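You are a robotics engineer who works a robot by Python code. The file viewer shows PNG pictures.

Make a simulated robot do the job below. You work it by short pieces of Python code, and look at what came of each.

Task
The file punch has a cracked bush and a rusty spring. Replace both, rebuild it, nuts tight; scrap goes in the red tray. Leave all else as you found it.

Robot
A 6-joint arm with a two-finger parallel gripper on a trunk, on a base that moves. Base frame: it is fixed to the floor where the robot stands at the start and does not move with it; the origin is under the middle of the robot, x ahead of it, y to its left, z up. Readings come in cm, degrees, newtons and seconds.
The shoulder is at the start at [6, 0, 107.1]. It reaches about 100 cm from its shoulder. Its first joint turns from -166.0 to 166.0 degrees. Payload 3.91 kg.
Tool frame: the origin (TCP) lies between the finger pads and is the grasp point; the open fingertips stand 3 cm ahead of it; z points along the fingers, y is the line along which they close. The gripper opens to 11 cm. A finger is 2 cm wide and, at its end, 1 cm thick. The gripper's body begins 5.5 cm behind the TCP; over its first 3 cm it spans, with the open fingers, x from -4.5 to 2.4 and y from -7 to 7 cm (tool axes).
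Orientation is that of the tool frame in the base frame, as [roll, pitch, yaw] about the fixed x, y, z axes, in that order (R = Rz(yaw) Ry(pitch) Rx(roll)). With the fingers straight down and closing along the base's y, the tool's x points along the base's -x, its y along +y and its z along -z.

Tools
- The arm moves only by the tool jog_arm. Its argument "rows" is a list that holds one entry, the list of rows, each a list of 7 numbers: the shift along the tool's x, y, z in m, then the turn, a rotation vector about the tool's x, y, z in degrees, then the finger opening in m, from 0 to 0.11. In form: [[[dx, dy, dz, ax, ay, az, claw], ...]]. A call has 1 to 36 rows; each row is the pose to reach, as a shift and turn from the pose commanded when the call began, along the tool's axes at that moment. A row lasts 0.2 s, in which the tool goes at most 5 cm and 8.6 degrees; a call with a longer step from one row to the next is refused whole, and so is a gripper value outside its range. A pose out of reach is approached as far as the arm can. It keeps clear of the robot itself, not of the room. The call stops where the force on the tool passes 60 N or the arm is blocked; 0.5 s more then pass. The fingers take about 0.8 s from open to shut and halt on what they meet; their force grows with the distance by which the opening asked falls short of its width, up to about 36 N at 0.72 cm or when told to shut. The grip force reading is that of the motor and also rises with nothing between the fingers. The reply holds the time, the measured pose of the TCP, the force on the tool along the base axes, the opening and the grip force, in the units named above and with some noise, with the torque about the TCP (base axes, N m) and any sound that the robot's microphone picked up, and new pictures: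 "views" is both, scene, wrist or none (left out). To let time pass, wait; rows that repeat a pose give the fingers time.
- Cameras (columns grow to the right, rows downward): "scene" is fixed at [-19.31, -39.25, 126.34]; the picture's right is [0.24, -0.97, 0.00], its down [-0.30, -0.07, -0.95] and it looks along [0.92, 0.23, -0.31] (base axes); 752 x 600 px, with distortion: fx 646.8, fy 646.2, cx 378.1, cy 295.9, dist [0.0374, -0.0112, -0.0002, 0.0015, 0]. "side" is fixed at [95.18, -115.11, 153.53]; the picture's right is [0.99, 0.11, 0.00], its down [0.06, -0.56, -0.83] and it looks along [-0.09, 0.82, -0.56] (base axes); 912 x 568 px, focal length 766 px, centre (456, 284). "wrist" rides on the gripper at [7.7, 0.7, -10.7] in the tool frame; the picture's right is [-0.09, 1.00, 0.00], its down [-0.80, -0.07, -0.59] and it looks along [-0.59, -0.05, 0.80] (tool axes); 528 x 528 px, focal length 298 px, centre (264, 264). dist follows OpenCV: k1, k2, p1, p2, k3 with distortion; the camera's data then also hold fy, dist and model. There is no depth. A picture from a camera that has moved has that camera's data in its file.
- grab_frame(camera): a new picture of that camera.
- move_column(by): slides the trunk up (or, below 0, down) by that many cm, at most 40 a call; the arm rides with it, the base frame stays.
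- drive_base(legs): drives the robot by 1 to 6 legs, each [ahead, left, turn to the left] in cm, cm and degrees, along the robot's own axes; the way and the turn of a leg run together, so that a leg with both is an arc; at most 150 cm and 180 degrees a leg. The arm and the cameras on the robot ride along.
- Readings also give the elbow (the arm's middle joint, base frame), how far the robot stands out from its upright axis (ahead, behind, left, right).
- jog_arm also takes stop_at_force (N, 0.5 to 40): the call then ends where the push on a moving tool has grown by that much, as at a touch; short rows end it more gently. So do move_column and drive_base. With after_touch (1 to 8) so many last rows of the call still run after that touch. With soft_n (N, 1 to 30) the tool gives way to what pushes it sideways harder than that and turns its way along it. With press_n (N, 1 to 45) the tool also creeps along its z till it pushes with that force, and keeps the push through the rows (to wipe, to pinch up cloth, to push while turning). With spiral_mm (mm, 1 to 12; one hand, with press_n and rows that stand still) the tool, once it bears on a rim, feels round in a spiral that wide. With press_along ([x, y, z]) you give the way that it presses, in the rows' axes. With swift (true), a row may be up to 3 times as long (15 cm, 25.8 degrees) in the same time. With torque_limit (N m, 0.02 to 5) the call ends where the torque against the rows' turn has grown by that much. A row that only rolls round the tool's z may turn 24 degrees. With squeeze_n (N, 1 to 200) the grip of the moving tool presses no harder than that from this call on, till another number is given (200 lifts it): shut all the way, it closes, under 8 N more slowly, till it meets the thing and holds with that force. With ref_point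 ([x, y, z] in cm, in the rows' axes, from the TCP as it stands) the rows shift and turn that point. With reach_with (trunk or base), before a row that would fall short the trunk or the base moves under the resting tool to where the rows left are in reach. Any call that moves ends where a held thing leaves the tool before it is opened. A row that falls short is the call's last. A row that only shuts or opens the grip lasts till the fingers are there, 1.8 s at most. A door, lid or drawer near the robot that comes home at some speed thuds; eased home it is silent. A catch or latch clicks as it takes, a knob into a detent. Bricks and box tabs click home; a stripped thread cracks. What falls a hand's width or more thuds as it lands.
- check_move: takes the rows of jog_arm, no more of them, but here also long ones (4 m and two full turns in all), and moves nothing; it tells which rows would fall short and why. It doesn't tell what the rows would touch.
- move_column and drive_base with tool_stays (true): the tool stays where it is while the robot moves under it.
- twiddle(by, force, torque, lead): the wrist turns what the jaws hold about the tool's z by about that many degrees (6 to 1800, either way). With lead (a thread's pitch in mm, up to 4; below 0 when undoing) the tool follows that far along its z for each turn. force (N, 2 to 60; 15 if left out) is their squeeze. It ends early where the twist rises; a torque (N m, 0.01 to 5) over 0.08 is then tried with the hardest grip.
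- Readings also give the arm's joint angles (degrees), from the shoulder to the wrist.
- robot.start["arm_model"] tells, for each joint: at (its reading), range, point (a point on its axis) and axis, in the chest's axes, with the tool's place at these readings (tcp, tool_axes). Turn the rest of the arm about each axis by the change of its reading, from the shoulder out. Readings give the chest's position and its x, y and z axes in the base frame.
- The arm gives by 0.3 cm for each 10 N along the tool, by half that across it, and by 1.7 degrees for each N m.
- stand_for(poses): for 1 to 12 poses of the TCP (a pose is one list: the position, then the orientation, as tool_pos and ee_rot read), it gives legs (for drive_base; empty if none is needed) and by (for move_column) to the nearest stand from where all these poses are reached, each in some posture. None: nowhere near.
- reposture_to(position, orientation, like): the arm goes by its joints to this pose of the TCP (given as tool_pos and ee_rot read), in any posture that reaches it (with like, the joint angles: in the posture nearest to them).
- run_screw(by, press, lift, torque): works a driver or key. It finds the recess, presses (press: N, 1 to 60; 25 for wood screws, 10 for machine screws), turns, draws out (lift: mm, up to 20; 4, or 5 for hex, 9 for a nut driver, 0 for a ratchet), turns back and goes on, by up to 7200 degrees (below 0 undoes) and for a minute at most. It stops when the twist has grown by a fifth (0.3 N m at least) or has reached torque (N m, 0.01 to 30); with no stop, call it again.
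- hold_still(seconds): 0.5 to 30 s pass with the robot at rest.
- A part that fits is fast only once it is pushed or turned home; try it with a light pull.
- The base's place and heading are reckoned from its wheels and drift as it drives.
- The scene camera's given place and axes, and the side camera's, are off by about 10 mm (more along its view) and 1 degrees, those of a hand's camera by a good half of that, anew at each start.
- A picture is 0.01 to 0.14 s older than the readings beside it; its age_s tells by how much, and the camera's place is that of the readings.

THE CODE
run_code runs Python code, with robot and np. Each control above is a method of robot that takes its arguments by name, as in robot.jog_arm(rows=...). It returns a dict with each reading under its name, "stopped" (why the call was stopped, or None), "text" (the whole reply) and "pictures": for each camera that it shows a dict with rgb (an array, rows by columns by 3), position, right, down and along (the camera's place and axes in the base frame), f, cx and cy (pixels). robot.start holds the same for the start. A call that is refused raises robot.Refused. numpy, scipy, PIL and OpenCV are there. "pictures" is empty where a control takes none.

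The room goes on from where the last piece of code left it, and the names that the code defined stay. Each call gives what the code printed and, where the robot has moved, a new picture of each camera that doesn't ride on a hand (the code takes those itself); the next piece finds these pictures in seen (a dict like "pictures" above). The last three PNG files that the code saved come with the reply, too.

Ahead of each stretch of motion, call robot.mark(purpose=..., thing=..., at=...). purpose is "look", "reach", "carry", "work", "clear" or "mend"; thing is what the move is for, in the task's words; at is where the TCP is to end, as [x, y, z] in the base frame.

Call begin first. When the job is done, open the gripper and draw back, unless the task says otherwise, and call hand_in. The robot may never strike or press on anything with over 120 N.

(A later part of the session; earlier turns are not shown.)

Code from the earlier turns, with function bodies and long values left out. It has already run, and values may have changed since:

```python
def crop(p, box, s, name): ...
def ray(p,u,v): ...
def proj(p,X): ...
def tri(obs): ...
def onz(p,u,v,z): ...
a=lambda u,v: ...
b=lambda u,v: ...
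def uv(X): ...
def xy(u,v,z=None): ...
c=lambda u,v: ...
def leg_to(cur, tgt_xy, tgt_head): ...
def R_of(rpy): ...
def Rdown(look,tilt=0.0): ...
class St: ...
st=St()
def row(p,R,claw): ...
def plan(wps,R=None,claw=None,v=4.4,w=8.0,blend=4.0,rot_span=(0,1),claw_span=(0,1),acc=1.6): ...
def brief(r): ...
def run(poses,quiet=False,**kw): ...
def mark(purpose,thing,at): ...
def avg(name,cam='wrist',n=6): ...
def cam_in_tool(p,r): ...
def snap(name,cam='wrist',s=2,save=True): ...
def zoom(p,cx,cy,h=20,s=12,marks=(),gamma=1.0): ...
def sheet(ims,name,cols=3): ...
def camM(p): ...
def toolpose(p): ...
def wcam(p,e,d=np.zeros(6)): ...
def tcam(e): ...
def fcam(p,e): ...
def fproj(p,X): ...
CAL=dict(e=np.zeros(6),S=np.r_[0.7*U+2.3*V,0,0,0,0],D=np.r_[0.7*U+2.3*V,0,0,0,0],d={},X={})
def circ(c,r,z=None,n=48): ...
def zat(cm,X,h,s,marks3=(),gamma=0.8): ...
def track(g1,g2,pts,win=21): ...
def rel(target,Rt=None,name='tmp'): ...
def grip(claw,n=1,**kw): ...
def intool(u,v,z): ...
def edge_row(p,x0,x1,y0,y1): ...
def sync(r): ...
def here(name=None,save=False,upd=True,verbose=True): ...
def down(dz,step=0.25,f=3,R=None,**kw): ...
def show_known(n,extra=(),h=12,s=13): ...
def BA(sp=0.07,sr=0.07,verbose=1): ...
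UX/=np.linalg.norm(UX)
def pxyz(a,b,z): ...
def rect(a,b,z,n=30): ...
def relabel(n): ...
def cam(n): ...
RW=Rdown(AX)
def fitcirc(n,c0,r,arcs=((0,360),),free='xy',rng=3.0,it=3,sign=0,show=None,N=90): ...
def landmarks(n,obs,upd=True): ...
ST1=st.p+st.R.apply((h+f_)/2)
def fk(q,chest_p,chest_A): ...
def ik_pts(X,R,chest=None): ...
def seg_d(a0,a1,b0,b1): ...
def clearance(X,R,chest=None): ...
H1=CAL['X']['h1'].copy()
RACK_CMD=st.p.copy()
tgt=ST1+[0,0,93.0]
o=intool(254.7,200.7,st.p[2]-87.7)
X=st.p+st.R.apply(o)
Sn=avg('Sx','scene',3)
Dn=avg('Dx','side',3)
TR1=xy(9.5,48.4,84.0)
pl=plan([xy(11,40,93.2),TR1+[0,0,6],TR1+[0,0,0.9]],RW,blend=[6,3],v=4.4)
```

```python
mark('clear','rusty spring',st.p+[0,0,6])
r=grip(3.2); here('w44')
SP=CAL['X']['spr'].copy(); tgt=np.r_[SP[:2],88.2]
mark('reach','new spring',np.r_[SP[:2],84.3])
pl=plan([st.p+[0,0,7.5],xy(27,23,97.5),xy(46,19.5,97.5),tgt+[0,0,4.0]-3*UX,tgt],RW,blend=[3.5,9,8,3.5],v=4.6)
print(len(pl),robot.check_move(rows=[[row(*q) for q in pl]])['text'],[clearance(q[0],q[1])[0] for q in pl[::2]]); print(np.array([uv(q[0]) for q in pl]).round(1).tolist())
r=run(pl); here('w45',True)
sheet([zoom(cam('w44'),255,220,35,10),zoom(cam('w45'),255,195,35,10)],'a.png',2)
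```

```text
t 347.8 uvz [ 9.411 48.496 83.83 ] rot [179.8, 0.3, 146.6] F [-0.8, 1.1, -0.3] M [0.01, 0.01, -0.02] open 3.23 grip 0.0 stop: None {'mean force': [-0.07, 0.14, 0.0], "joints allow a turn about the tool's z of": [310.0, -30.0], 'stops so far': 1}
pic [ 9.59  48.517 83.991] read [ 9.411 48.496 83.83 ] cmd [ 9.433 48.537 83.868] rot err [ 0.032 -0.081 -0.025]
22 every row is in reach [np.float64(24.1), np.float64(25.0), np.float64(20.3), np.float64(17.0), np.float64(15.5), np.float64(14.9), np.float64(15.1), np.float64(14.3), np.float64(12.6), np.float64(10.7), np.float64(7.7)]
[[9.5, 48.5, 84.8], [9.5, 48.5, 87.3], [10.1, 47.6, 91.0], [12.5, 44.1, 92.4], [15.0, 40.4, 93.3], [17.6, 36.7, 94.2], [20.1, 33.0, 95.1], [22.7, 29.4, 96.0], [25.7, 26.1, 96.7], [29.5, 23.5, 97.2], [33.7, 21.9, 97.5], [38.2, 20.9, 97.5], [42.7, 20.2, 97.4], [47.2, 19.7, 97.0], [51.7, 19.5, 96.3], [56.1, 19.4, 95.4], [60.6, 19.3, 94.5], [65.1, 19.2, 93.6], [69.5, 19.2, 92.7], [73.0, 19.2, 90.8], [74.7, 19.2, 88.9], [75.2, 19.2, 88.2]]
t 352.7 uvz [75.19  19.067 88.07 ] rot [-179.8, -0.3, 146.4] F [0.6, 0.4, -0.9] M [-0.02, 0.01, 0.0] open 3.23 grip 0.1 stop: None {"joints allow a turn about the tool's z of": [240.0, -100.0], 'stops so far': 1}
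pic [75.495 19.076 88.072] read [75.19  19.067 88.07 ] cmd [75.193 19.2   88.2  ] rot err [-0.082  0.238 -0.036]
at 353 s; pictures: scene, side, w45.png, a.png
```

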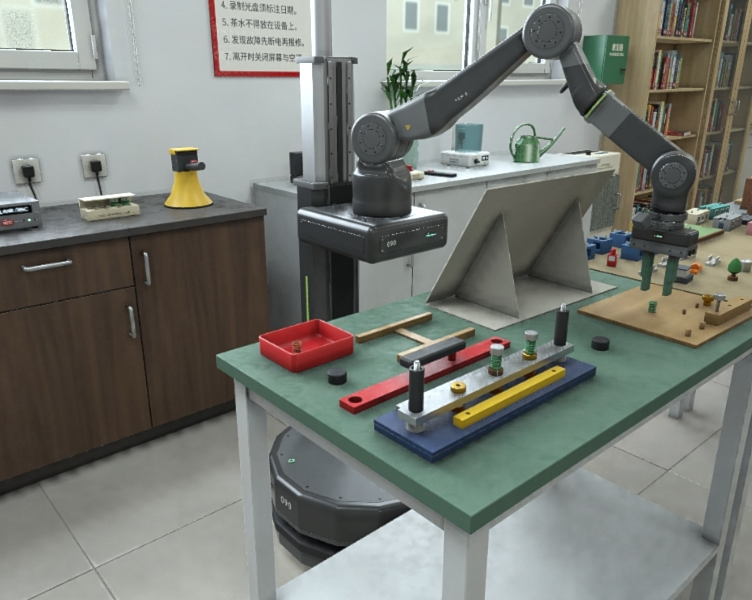

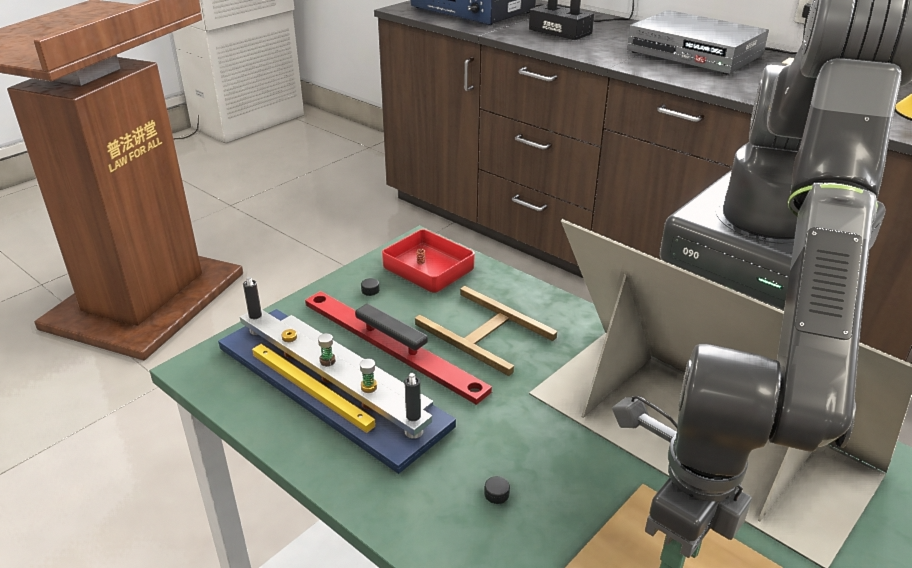

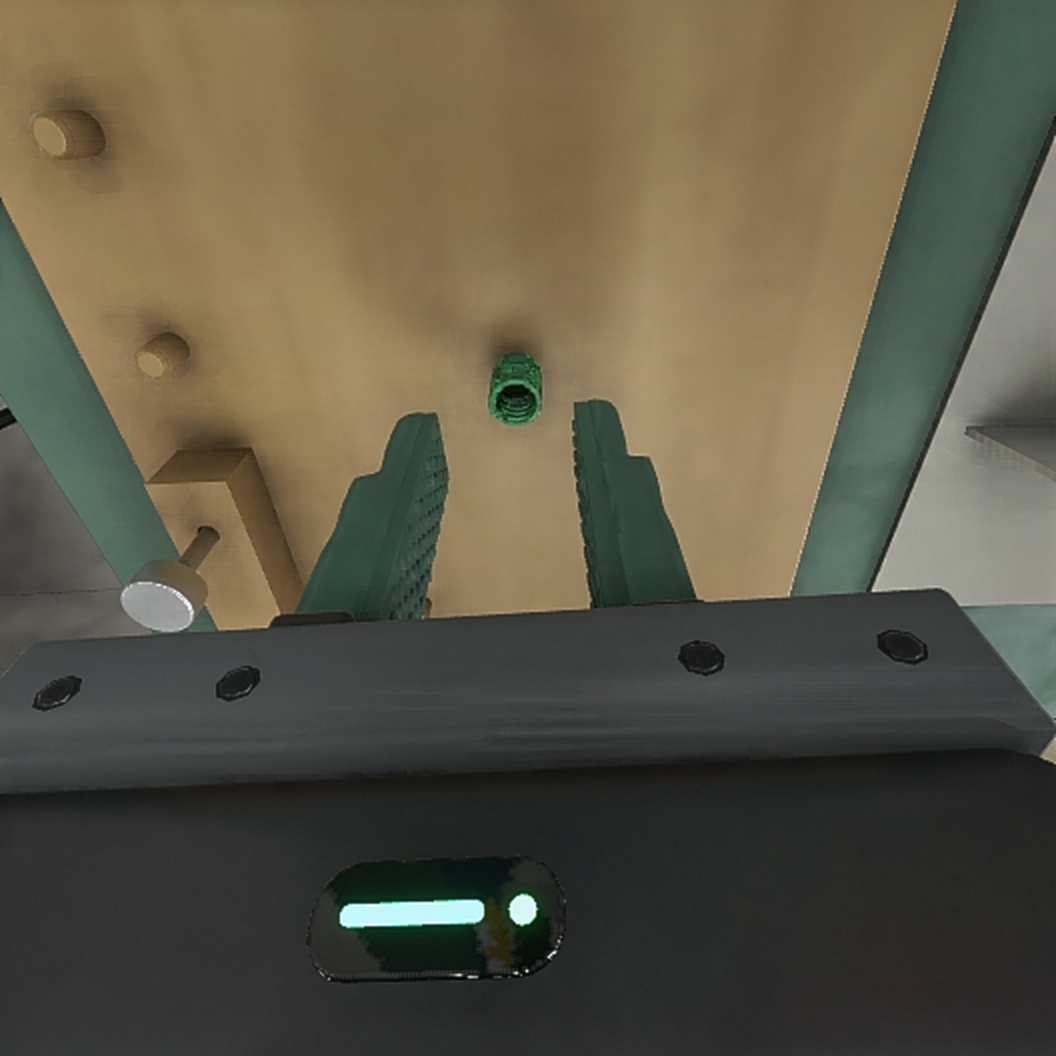

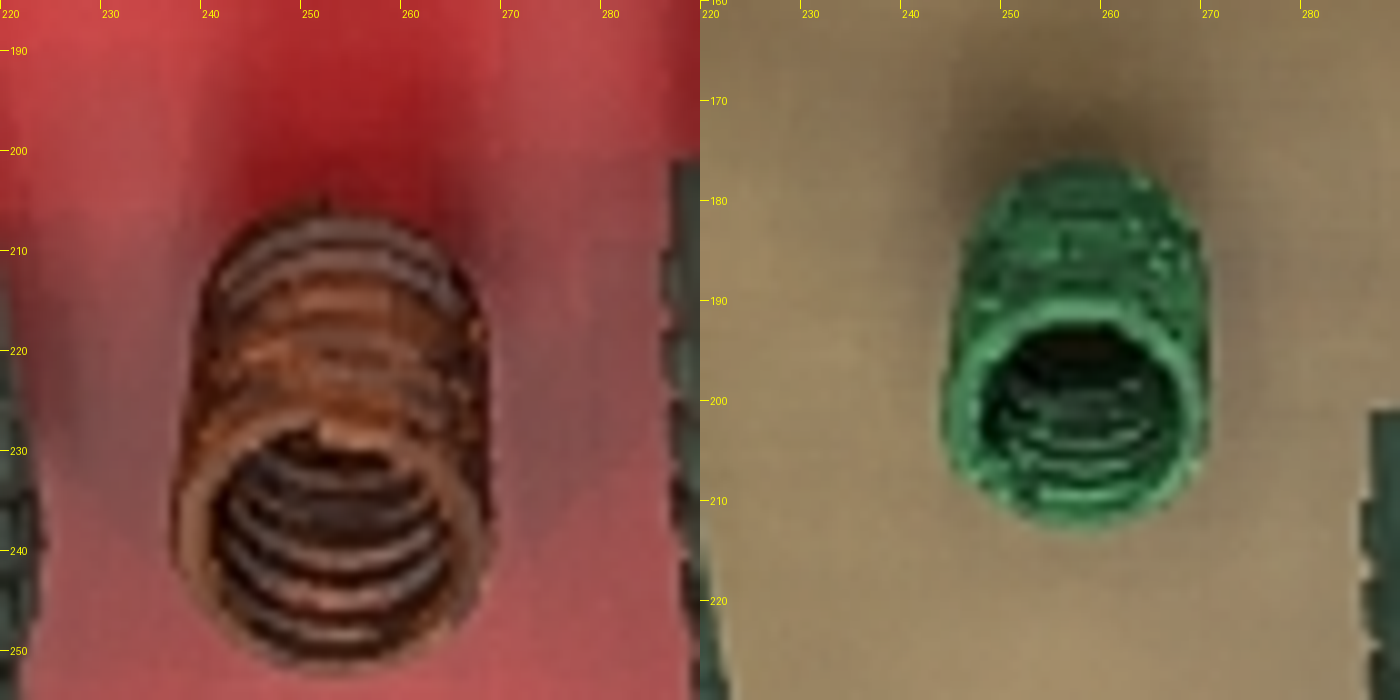

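```python
o=intool(257.8,200.9,5.27); print(o); X=st.p+st.R.apply(o); print(uv(X), clearance(X+[0,0,1.3],RW))
r=run(plan([X+[0,0,1.3]],RW,v=1.8)); here('w46')
r=grip(0.0,squeeze_n=8); here('w47')
sheet([zoom(cam('w46'),255,222,35,10),zoom(cam('w47'),255,222,35,10),zoom(cam('w40'),255,222,35,10)],'a.png',3)
```

```text
[0.063 0.148 5.27 ]
[75.161 19.31  82.898] (np.float64(4.9), np.float64(0.0), np.float64(59.3))
t 354.4 uvz [75.14  19.227 83.94 ] rot [-179.8, -0.2, 146.4] F [0.7, 0.7, -0.3] M [-0.04, 0.03, 0.0] open 3.23 grip 0.0 stop: None {"joints allow a turn about the tool's z of": [240.0, -100.0], 'stops so far': 1}
pic [75.306 19.211 84.048] read [75.14  19.227 83.94 ] cmd [75.161 19.31  84.198] rot err [-0.02   0.326 -0.063]
t 356.2 uvz [75.221 19.162 83.9  ] rot [-179.9, -0.2, 146.4] F [0.1, 0.5, -0.1] M [0.01, 0.0, 0.01] open 1.46 grip 9.4 stop: None {'mean force': [-0.05, -0.1, 0.16], "joints allow a turn about the tool's z of": [240.0, -100.0], 'stops so far': 1}
pic [75.188 19.22  84.032] read [75.221 19.162 83.9  ] cmd [75.174 19.292 84.157] rot err [0.08 0.14 0.01]
at 356 s; pictures: scene, side
```

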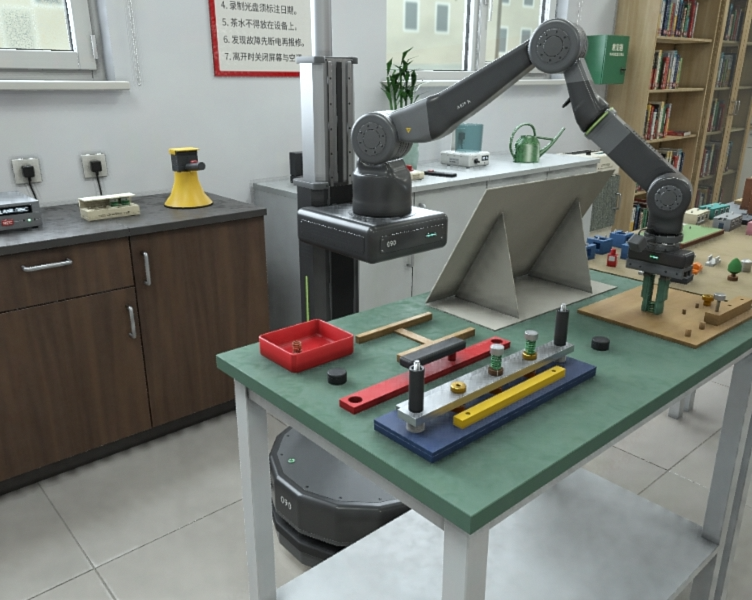

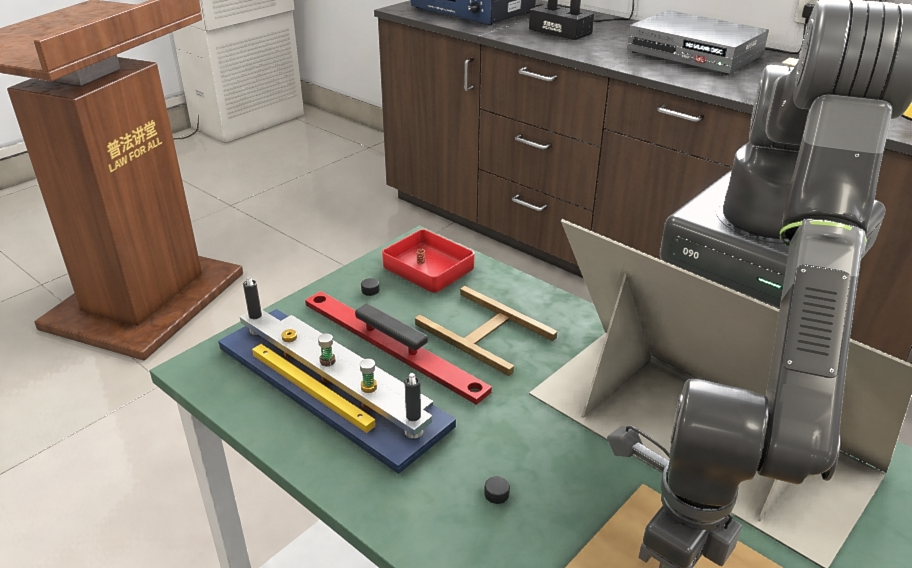

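View /workdir/runs/start0/a.png

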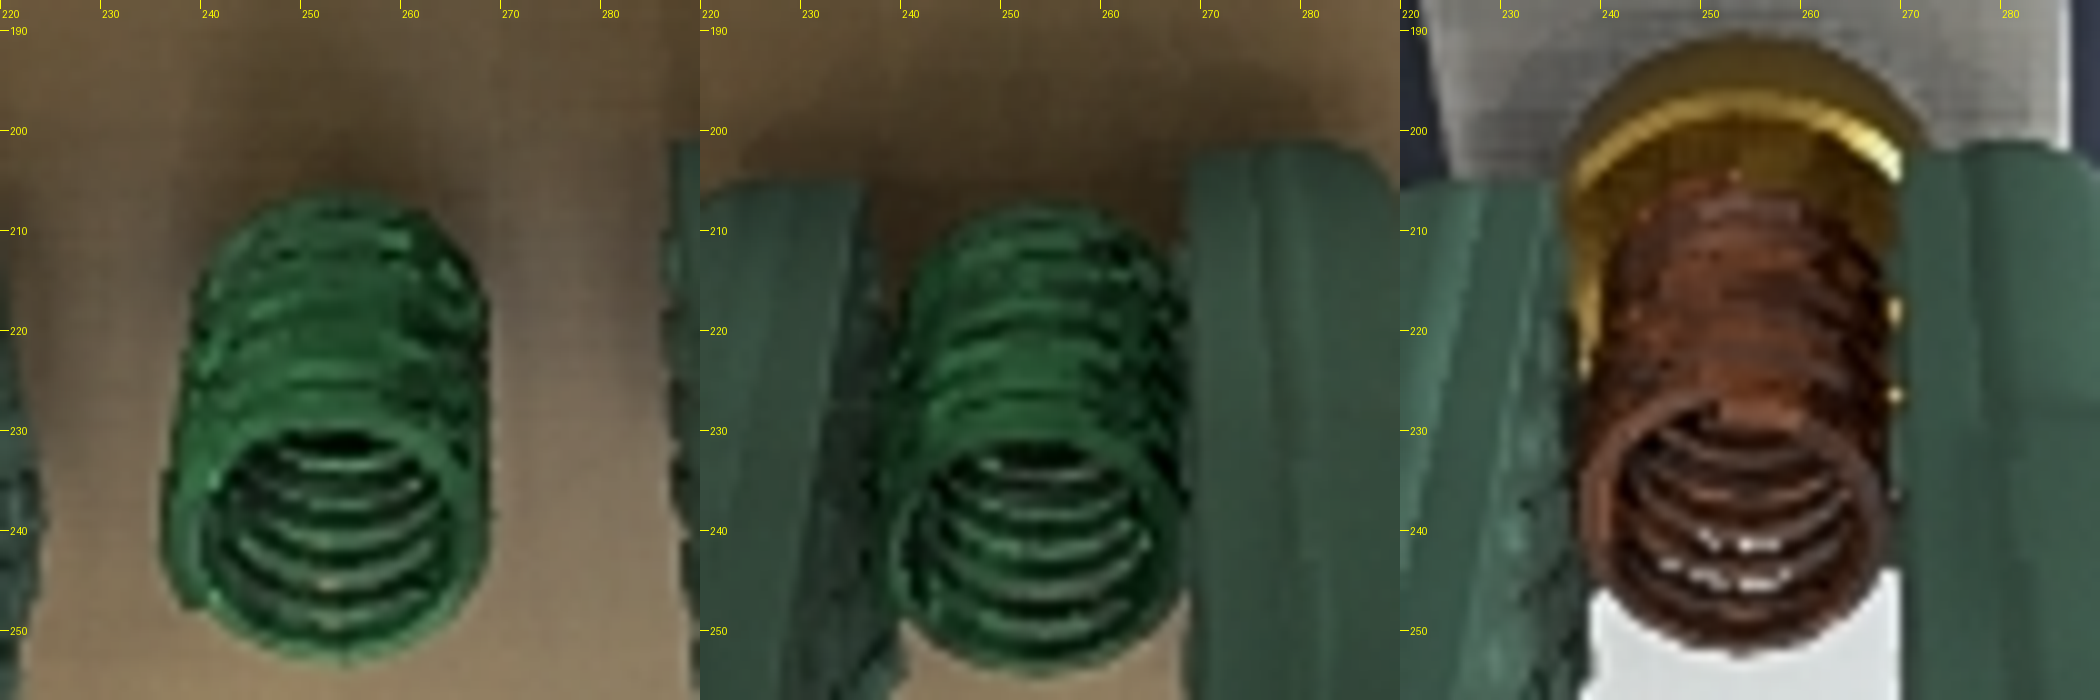

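```python
mark('carry','new spring',ST1+[0,0,89.0])
tgt=ST1+[0,0,91.8]
pl=plan([st.p+[0,0,7],xy(48,17.5,98.3),xy(30,16.3,98),tgt+[0,0,3.5]+1.5*UX,tgt],RW,blend=[4,10,6,2.5],v=4.6)
print(len(pl),robot.check_move(rows=[[row(*q) for q in pl]])['text']); print(np.array([uv(q[0]) for q in pl]).round(1).tolist())
r=run(pl); here('w48')
sheet([zoom(cam('w48'),255,210,48,9,gamma=0.85),zoom(cam('w41'),255,210,48,9,gamma=0.85)],'a.png',2)
```

```text
18 every row is in reach
[[75.2, 19.3, 85.0], [75.2, 19.3, 87.5], [73.6, 19.2, 91.0], [69.3, 18.9, 92.7], [64.9, 18.6, 93.8], [60.5, 18.3, 95.0], [56.1, 18.0, 96.1], [51.6, 17.7, 97.1], [47.1, 17.4, 97.8], [42.5, 17.1, 98.1], [38.0, 16.8, 98.1], [33.4, 16.5, 98.0], [28.9, 16.3, 97.6], [24.3, 16.2, 96.9], [19.9, 16.1, 96.1], [16.1, 16.0, 94.7], [14.8, 16.0, 92.6], [14.4, 16.0, 91.8]]
t 361.0 uvz [14.345 15.874 91.59 ] rot [-179.9, -0.1, 146.4] F [-0.8, -0.4, 0.3] M [-0.03, -0.04, -0.01] open 1.45 grip 9.6 stop: None {"joints allow a turn about the tool's z of": [290.0, -50.0], 'stops so far': 1}
pic [14.543 15.924 91.629] read [14.345 15.874 91.59 ] cmd [14.449 16.006 91.8  ] rot err [-0.033  0.133  0.021]
at 361 s; pictures: scene, side, a.png
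```

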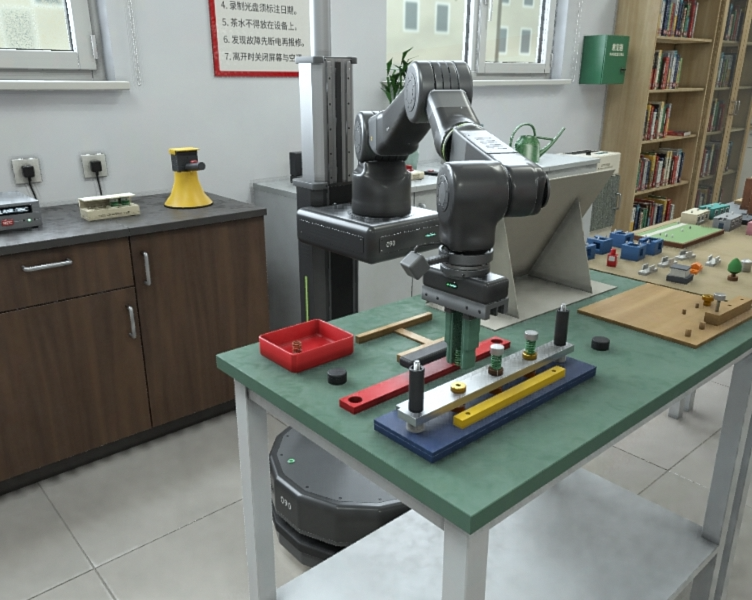

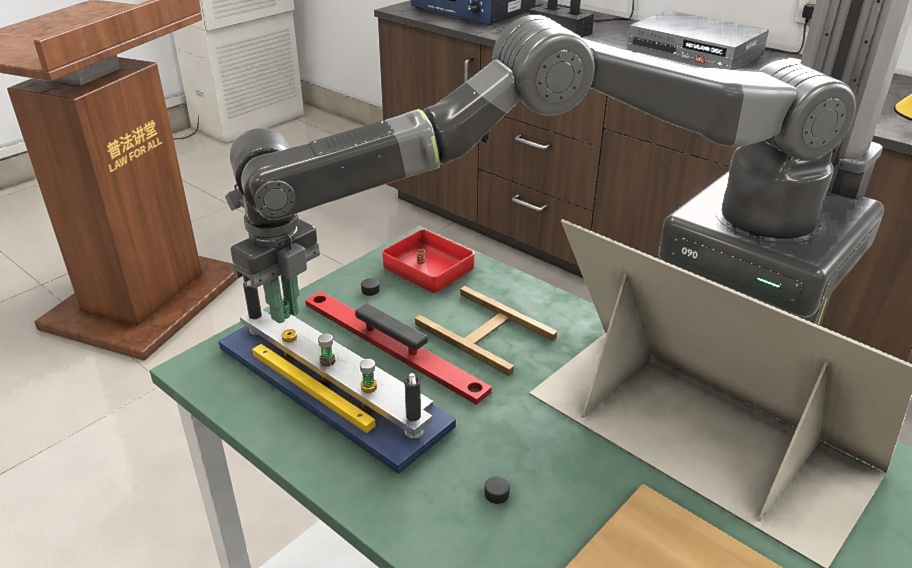

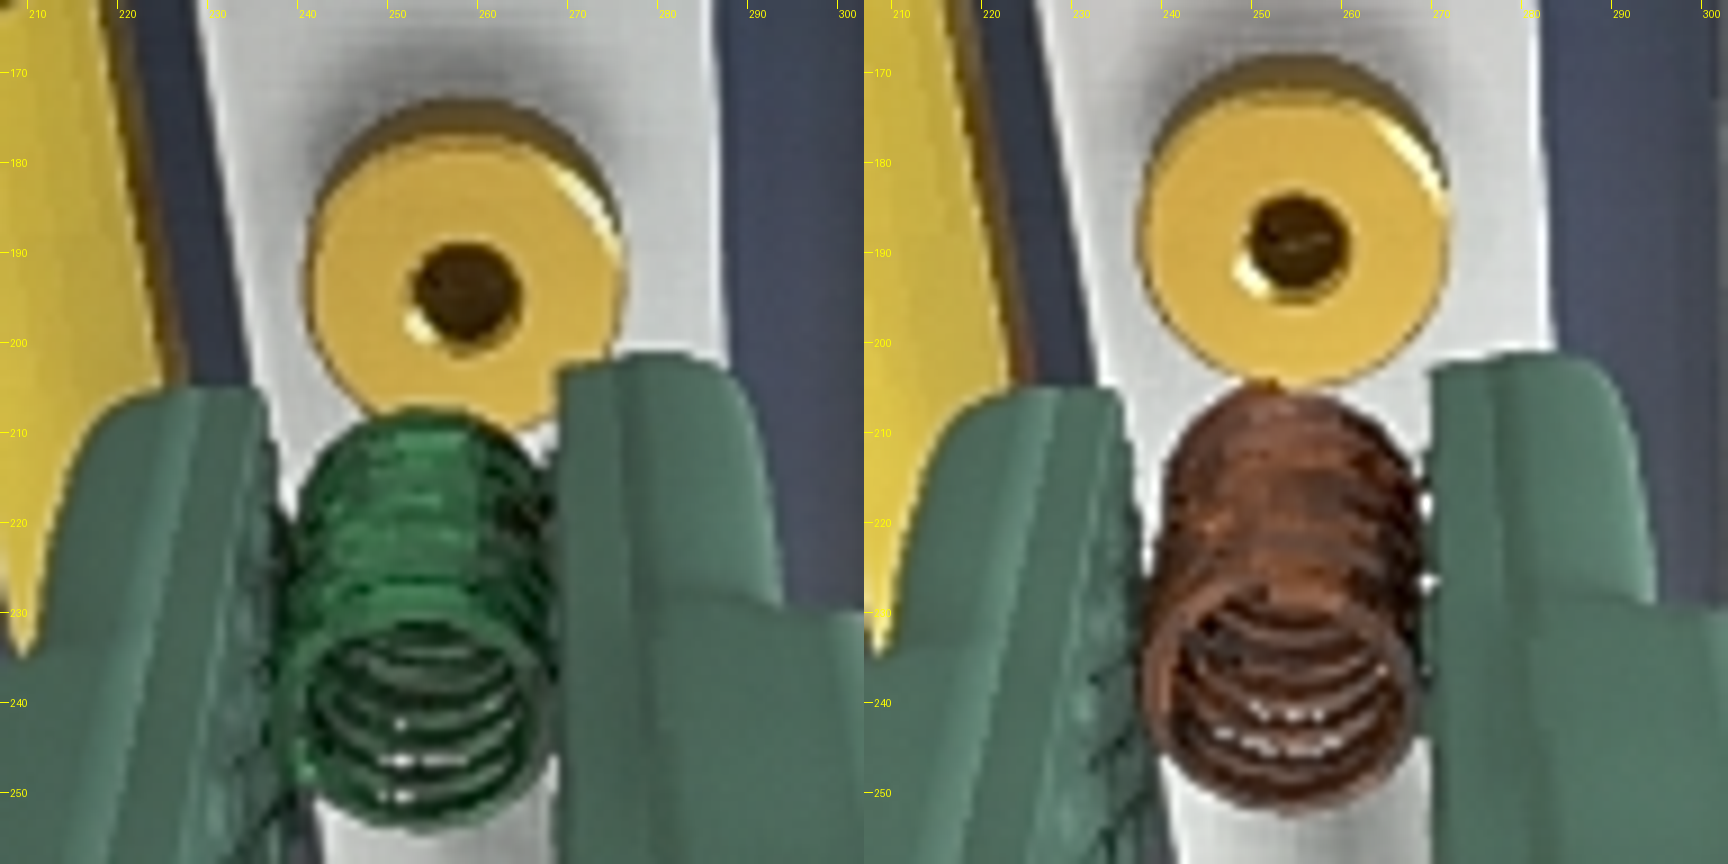

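```python
print(intool(254.8,188.3,7.1),intool(253.7,239.3,1.3))
ob=intool(258.6,193.7,6.27); osr=intool(253.7,241.3,1.1); print(ob,osr)
d=st.R.apply([ob[0]-osr[0],ob[1]-osr[1],0]); p0=st.p+d
zs=[0.6,1.2,1.75,2.2,2.5,2.7,2.9,3.1,3.3,3.5]
r=run([(p0-[0,0,z],RW,0.0) for z in zs],stop_at_force=2.0); here('w49')
Sn=avg('Sx','scene',3); Dn=avg('Dx','side',3)
sheet([zoom(cam('w49'),255,222,35,10),zoom(cam('w40'),255,222,35,10),zoom(Sn,459,375,25,14),zoom(Dn,288,325,25,14)],'a.png',2)
```

```text
[ 0.085 -0.067  7.1  ] [-0.041  0.01   1.3  ]
[0.067 0.18  6.27 ] [-0.026  0.017  1.1  ]
t 363.7 uvz [14.263 16.134 88.66 ] rot [-179.9, -0.1, 146.4] F [0.4, -0.7, 1.1] M [-0.05, 0.01, 0.0] open 1.45 grip 9.3 stop: stopped in row 10: the force on the tool changed by as much as was asked; the commanded pose now lies on the row's line, as far along as the tool got {"joints allow a turn about the tool's z of": [290.0, -50.0], 'stops so far': 1, 'stopped in row 10': "the force on the tool changed by as much as was asked; the commanded pose now lies on the row's line, as far along as the tool got"}
pic [14.356 16.16  88.608] read [14.263 16.134 88.66 ] cmd [14.263 16.134 88.66 ] rot err [-0.005  0.004 -0.01 ]
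at 364 s; pictures: scene, side, a.png
```

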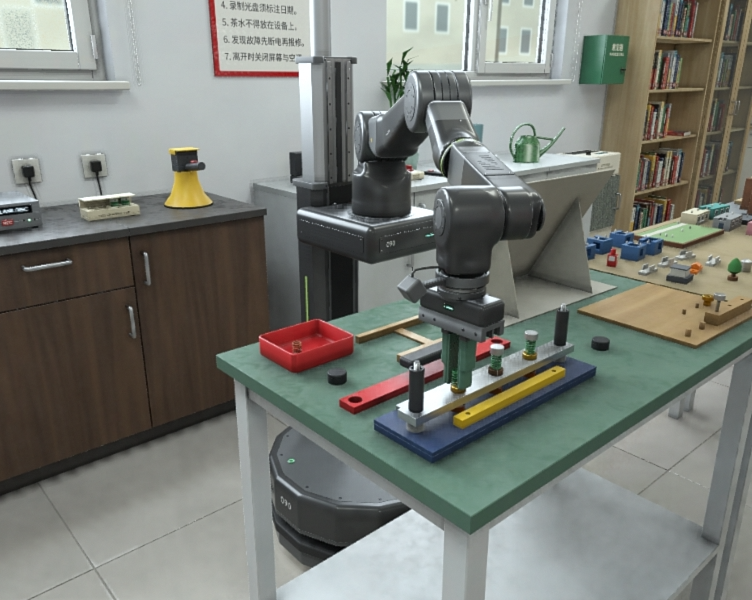

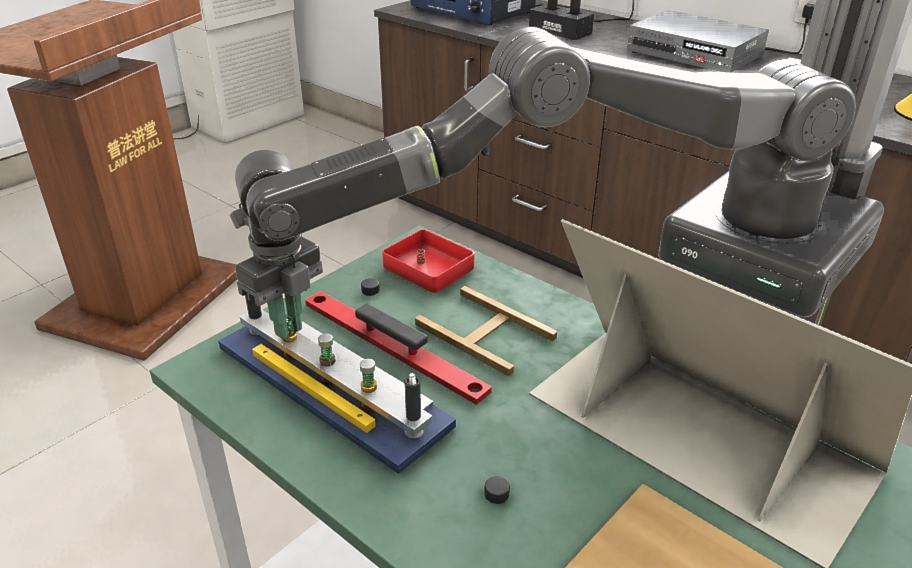

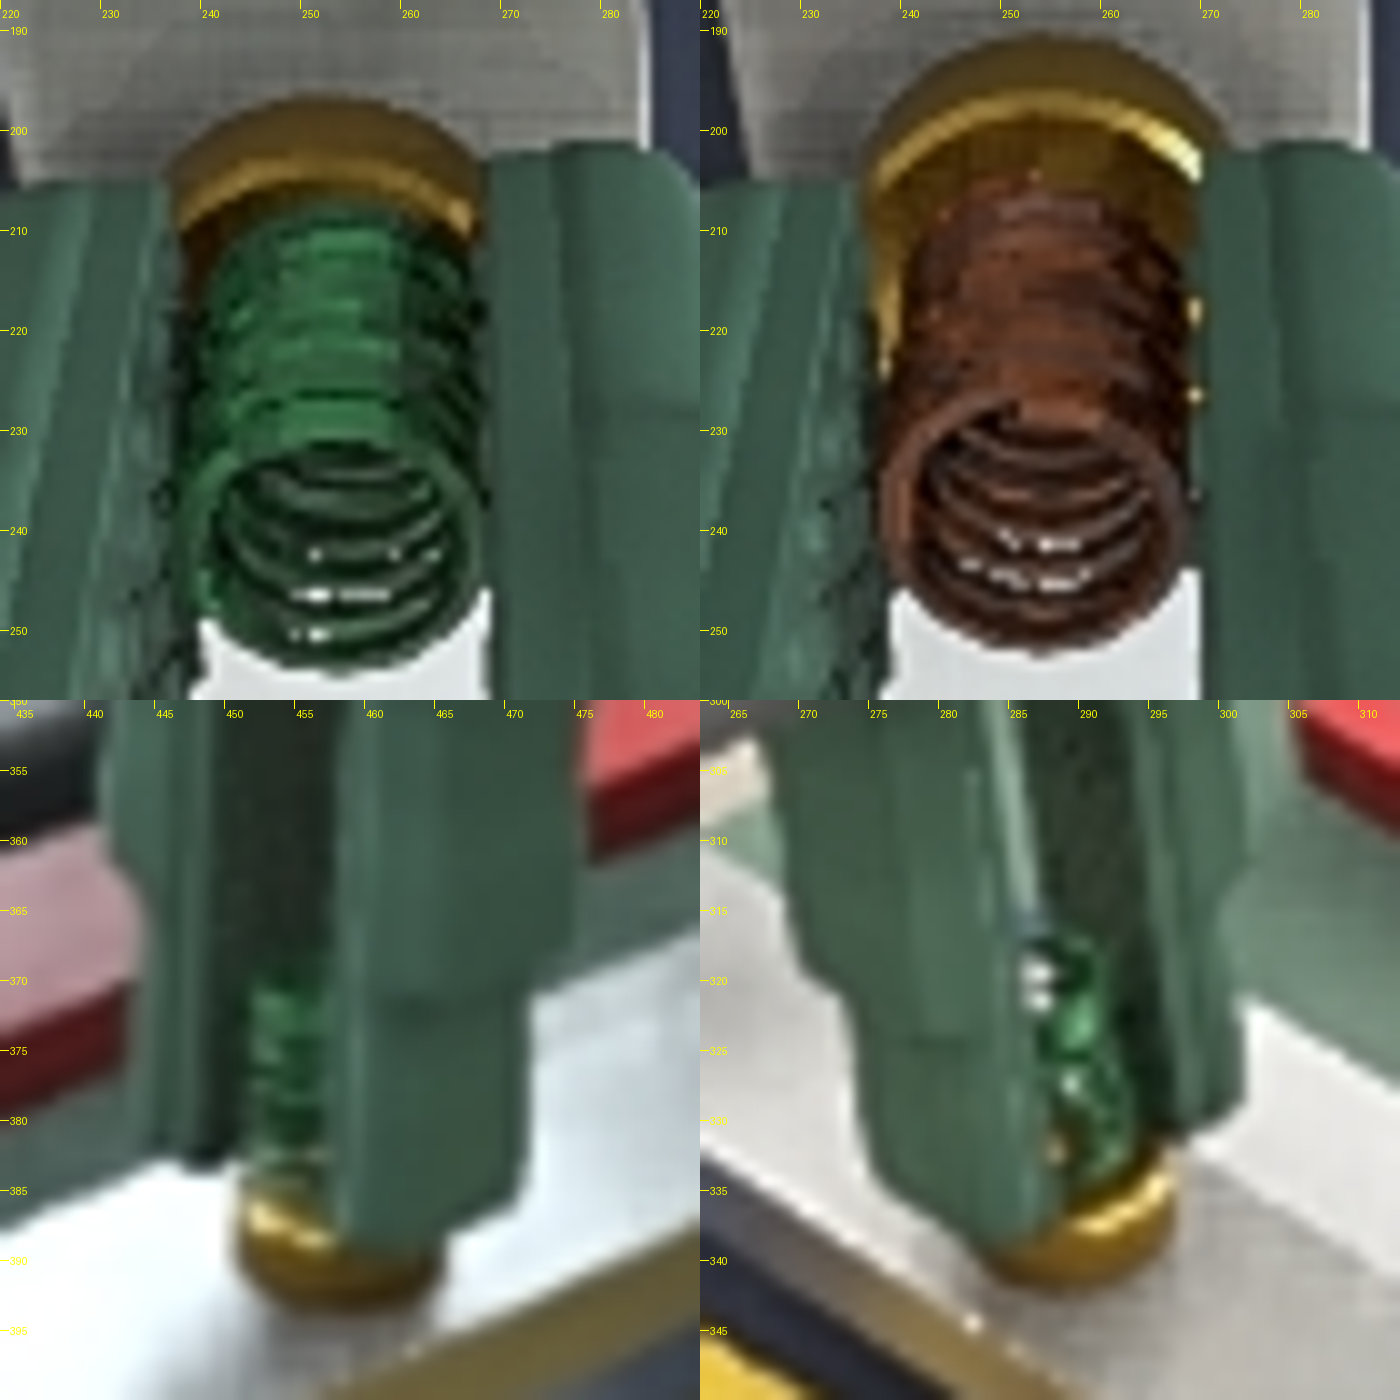

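```python
mark('clear','new spring',st.p+[0,0,4])
r=grip(3.2); here('w50')
sheet([zoom(cam('w50'),255,222,35,10),zoom(cam('w39'),255,222,35,10)],'b.png',2)
PH=np.r_[H1[:2],86.3]; tgt=np.r_[(RACK_CMD-0.15*UX)[:2],91.3]
mark('reach','pin in the rack',tgt-[0,0,3.3])
pl=plan([st.p+[0,0,7],xy(32,16,97.7),xy(48,15,97.7),tgt+[0,0,3]-2*UX,tgt],RW,blend=[3.5,6,10,2.5],v=4.6)
print(len(pl),robot.check_move(rows=[[row(*q) for q in pl]])['text']); print(np.array([uv(q[0]) for q in pl]).round(1).tolist())
r=run(pl); here('w51')
Sn=avg('Sx','scene',3); Dn=avg('Dx','side',3)
sheet([zoom(cam('w51'),255,200,35,10),zoom(Sn,718,300,25,14),zoom(Sn,459,375,25,14),zoom(Dn,288,325,25,14)],'a.png',2)
```

```text
t 364.2 uvz [14.293 16.179 88.62 ] rot [-180.0, 0.0, 146.4] F [-0.3, 0.2, -0.5] M [-0.04, -0.01, -0.03] open 3.26 grip 0.0 stop: None {'mean force': [-0.09, -0.06, 0.23], "joints allow a turn about the tool's z of": [290.0, -50.0], 'stops so far': 1}
pic [14.388 16.21  88.564] read [14.293 16.179 88.62 ] cmd [14.287 16.14  88.647] rot err [ 0.017 -0.076 -0.006]
19 every row is in reach
[[14.3, 16.2, 89.5], [14.3, 16.2, 91.9], [15.8, 16.1, 95.4], [20.1, 16.1, 96.3], [24.6, 16.1, 96.8], [29.1, 16.0, 97.3], [33.6, 15.9, 97.6], [38.1, 15.6, 97.7], [42.6, 15.3, 97.7], [47.0, 14.8, 97.5], [51.5, 14.1, 97.2], [55.9, 13.3, 96.8], [60.3, 12.3, 96.3], [64.6, 11.3, 95.8], [69.0, 10.4, 95.3], [73.4, 9.4, 94.7], [77.1, 8.7, 93.8], [78.7, 8.6, 92.0], [79.2, 8.6, 91.3]]
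t 369.2 uvz [79.003  8.688 91.4  ] rot [-180.0, -0.1, 146.4] F [1.2, -0.6, -0.6] M [0.0, 0.0, 0.02] open 3.26 grip 0.2 stop: None {"joints allow a turn about the tool's z of": [240.0, -100.0], 'stops so far': 1}
pic [79.006  8.51  91.562] read [79.003  8.688 91.4  ] cmd [79.187  8.613 91.3  ] rot err [0.074 0.203 0.049]
at 369 s; pictures: scene, side, b.png, a.png
```

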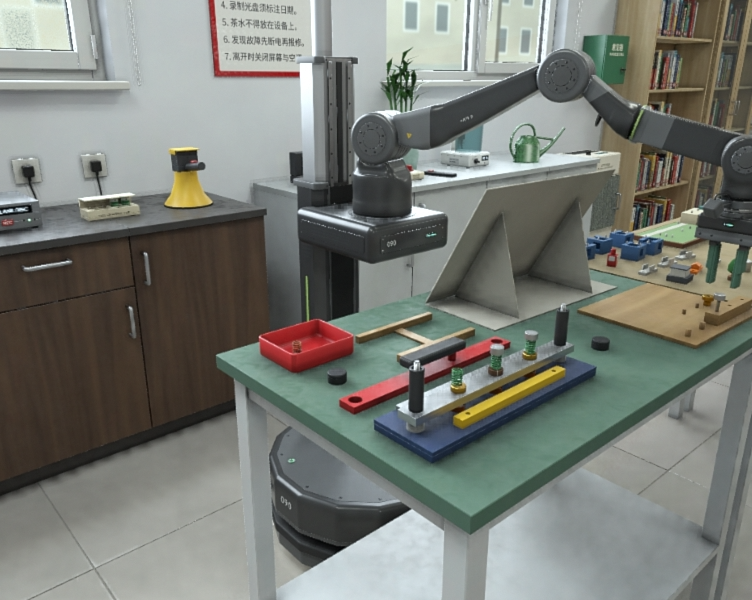

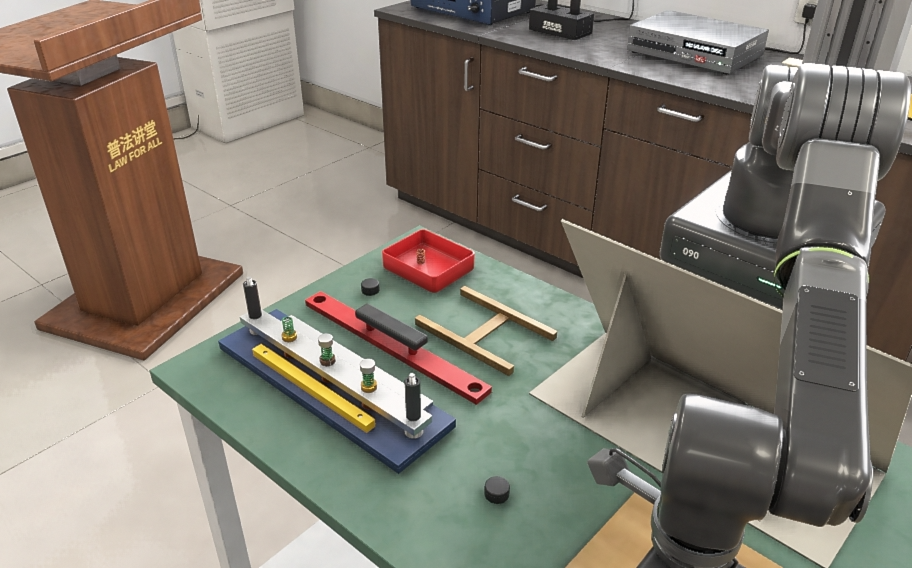

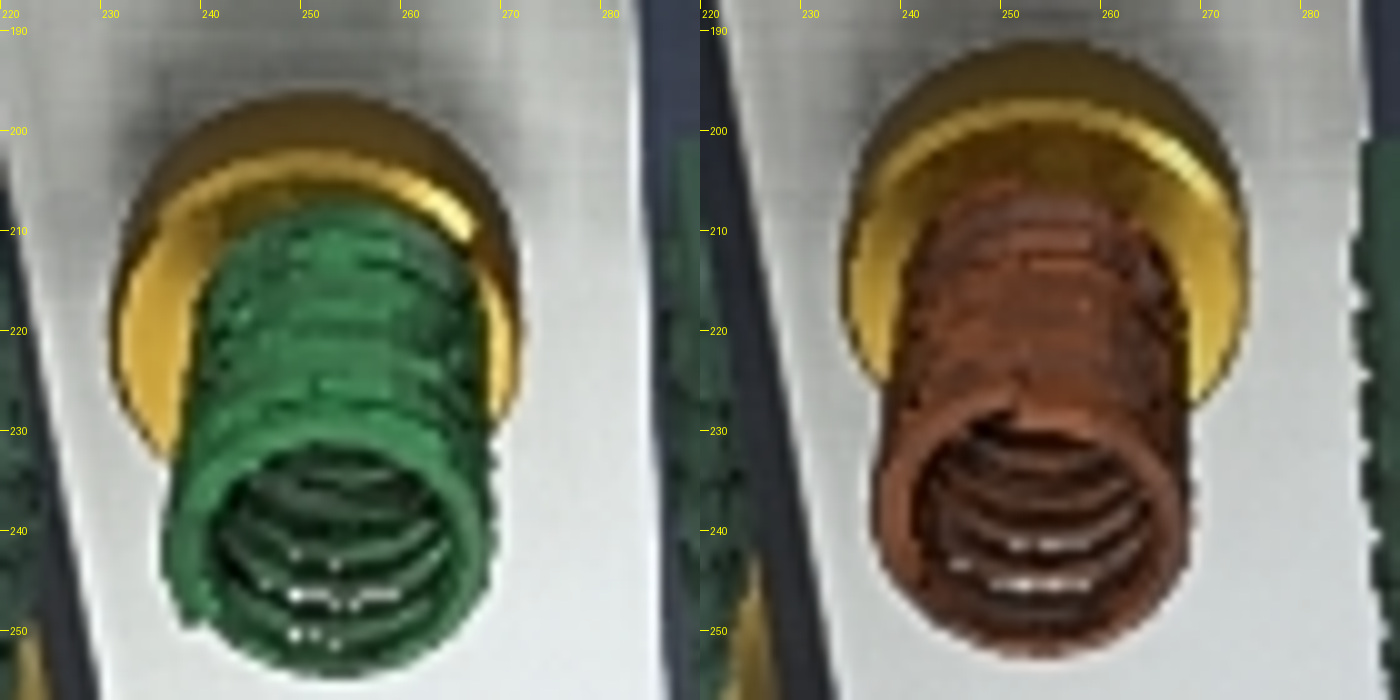

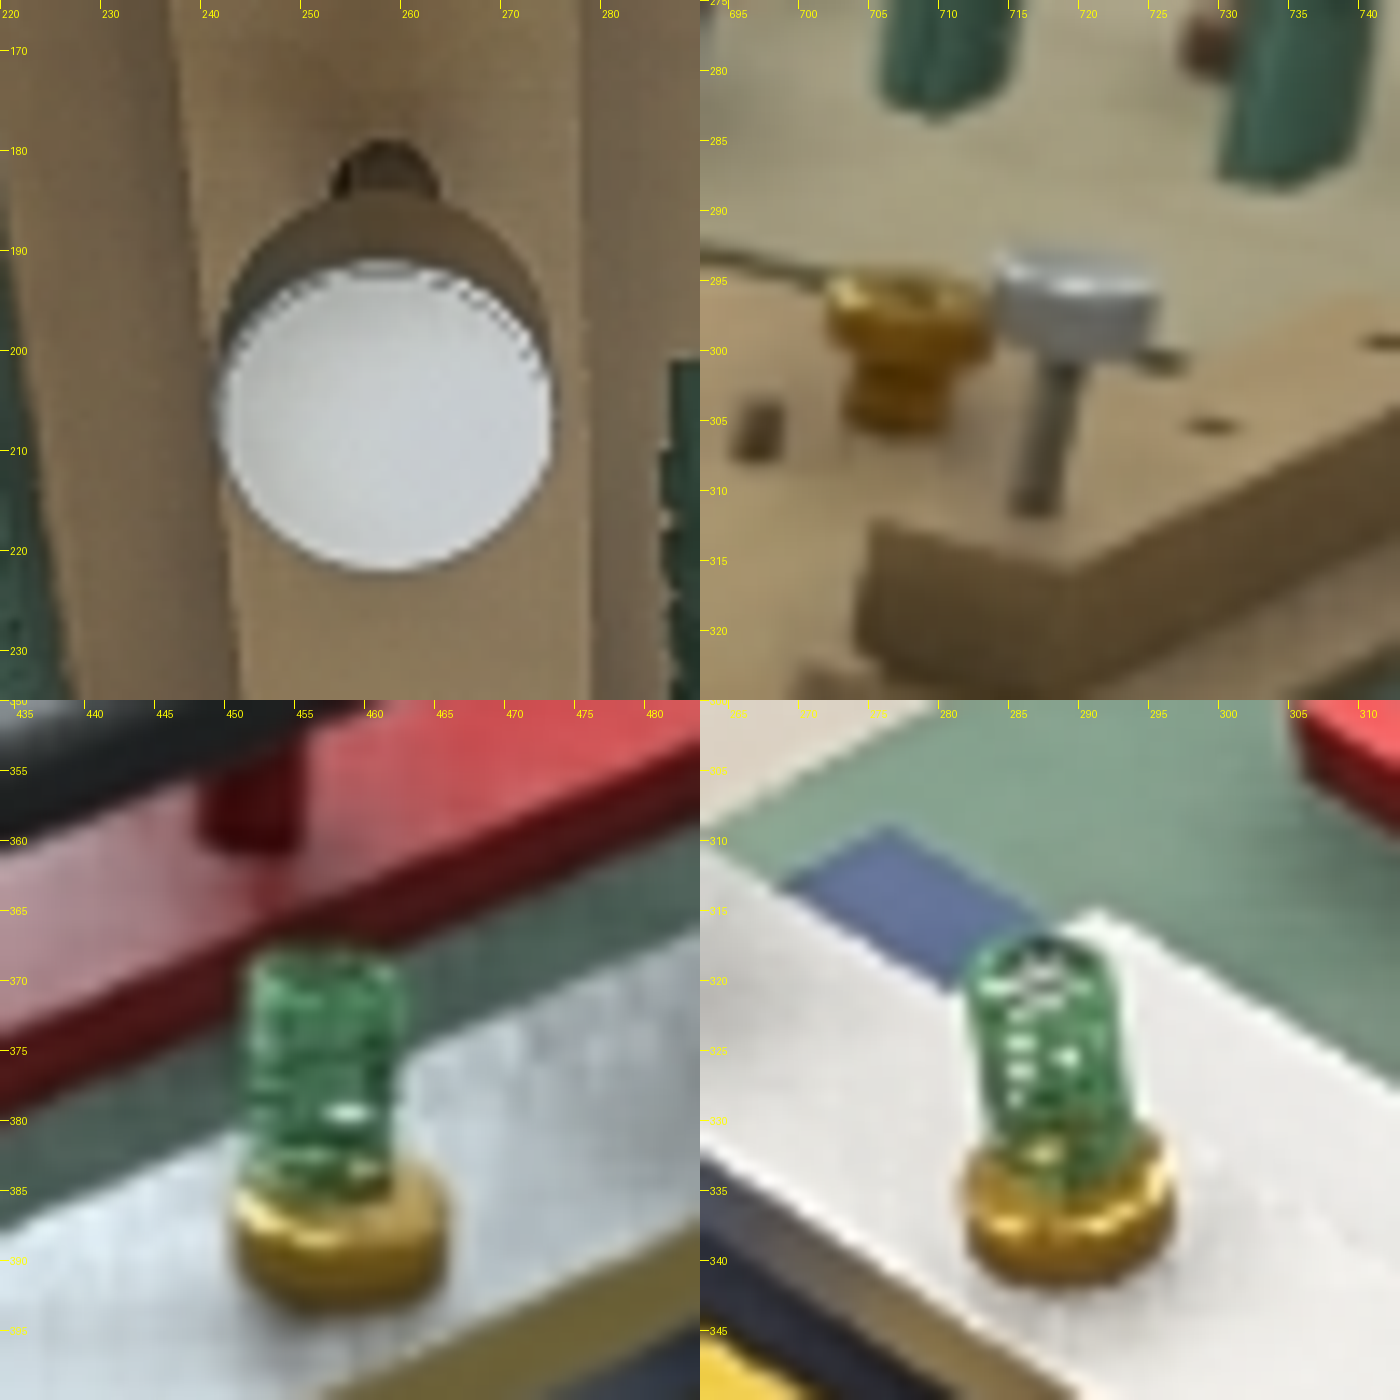

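```python
zt=91.45
oh=intool(258.5,206.5,zt-86.33); ok=intool(258.5,183.7,zt-82.97); print(oh,ok, intool(253.3,206.0,4.98), intool(254.7,232.3,1.72))
X=st.p+st.R.apply(oh); print(uv(X))
r=run(plan([X+[0,0,1.72]],RW,v=1.8)); here('w52')
r=grip(0.0,squeeze_n=20); here('w53')
sheet([zoom(cam('w52'),255,222,35,9),zoom(cam('w53'),255,222,35,9),zoom(cam('w36'),255,222,35,9)],'a.png',3)
```

```text
[-0.217  0.165  5.12 ] [-0.178  0.12   8.48 ] [-0.095 -0.119  4.98 ] [0.086 0.06  1.72 ]
[79.351  8.777 86.225]
t 370.3 uvz [79.275  8.681 87.91 ] rot [-180.0, -0.1, 146.4] F [-0.2, 0.9, -0.5] M [0.02, 0.0, -0.02] open 3.26 grip 0.2 stop: None {"joints allow a turn about the tool's z of": [240.0, -100.0], 'stops so far': 1}
pic [79.36   8.558 87.983] read [79.275  8.681 87.91 ] cmd [79.351  8.777 87.945] rot err [ 0.121  0.161 -0.048]
t 371.6 uvz [79.23   8.711 87.87 ] rot [-180.0, -0.1, 146.4] F [-0.2, -1.2, 0.9] M [0.03, 0.01, 0.03] open 1.85 grip 17.2 stop: None {'mean force': [0.03, 0.06, 0.1], "joints allow a turn about the tool's z of": [240.0, -100.0], 'stops so far': 1}
pic [79.311  8.576 87.956] read [79.23   8.711 87.87 ] cmd [79.344  8.746 87.945] rot err [ 0.054  0.133 -0.034]
at 372 s; pictures: scene, side, a.png
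```

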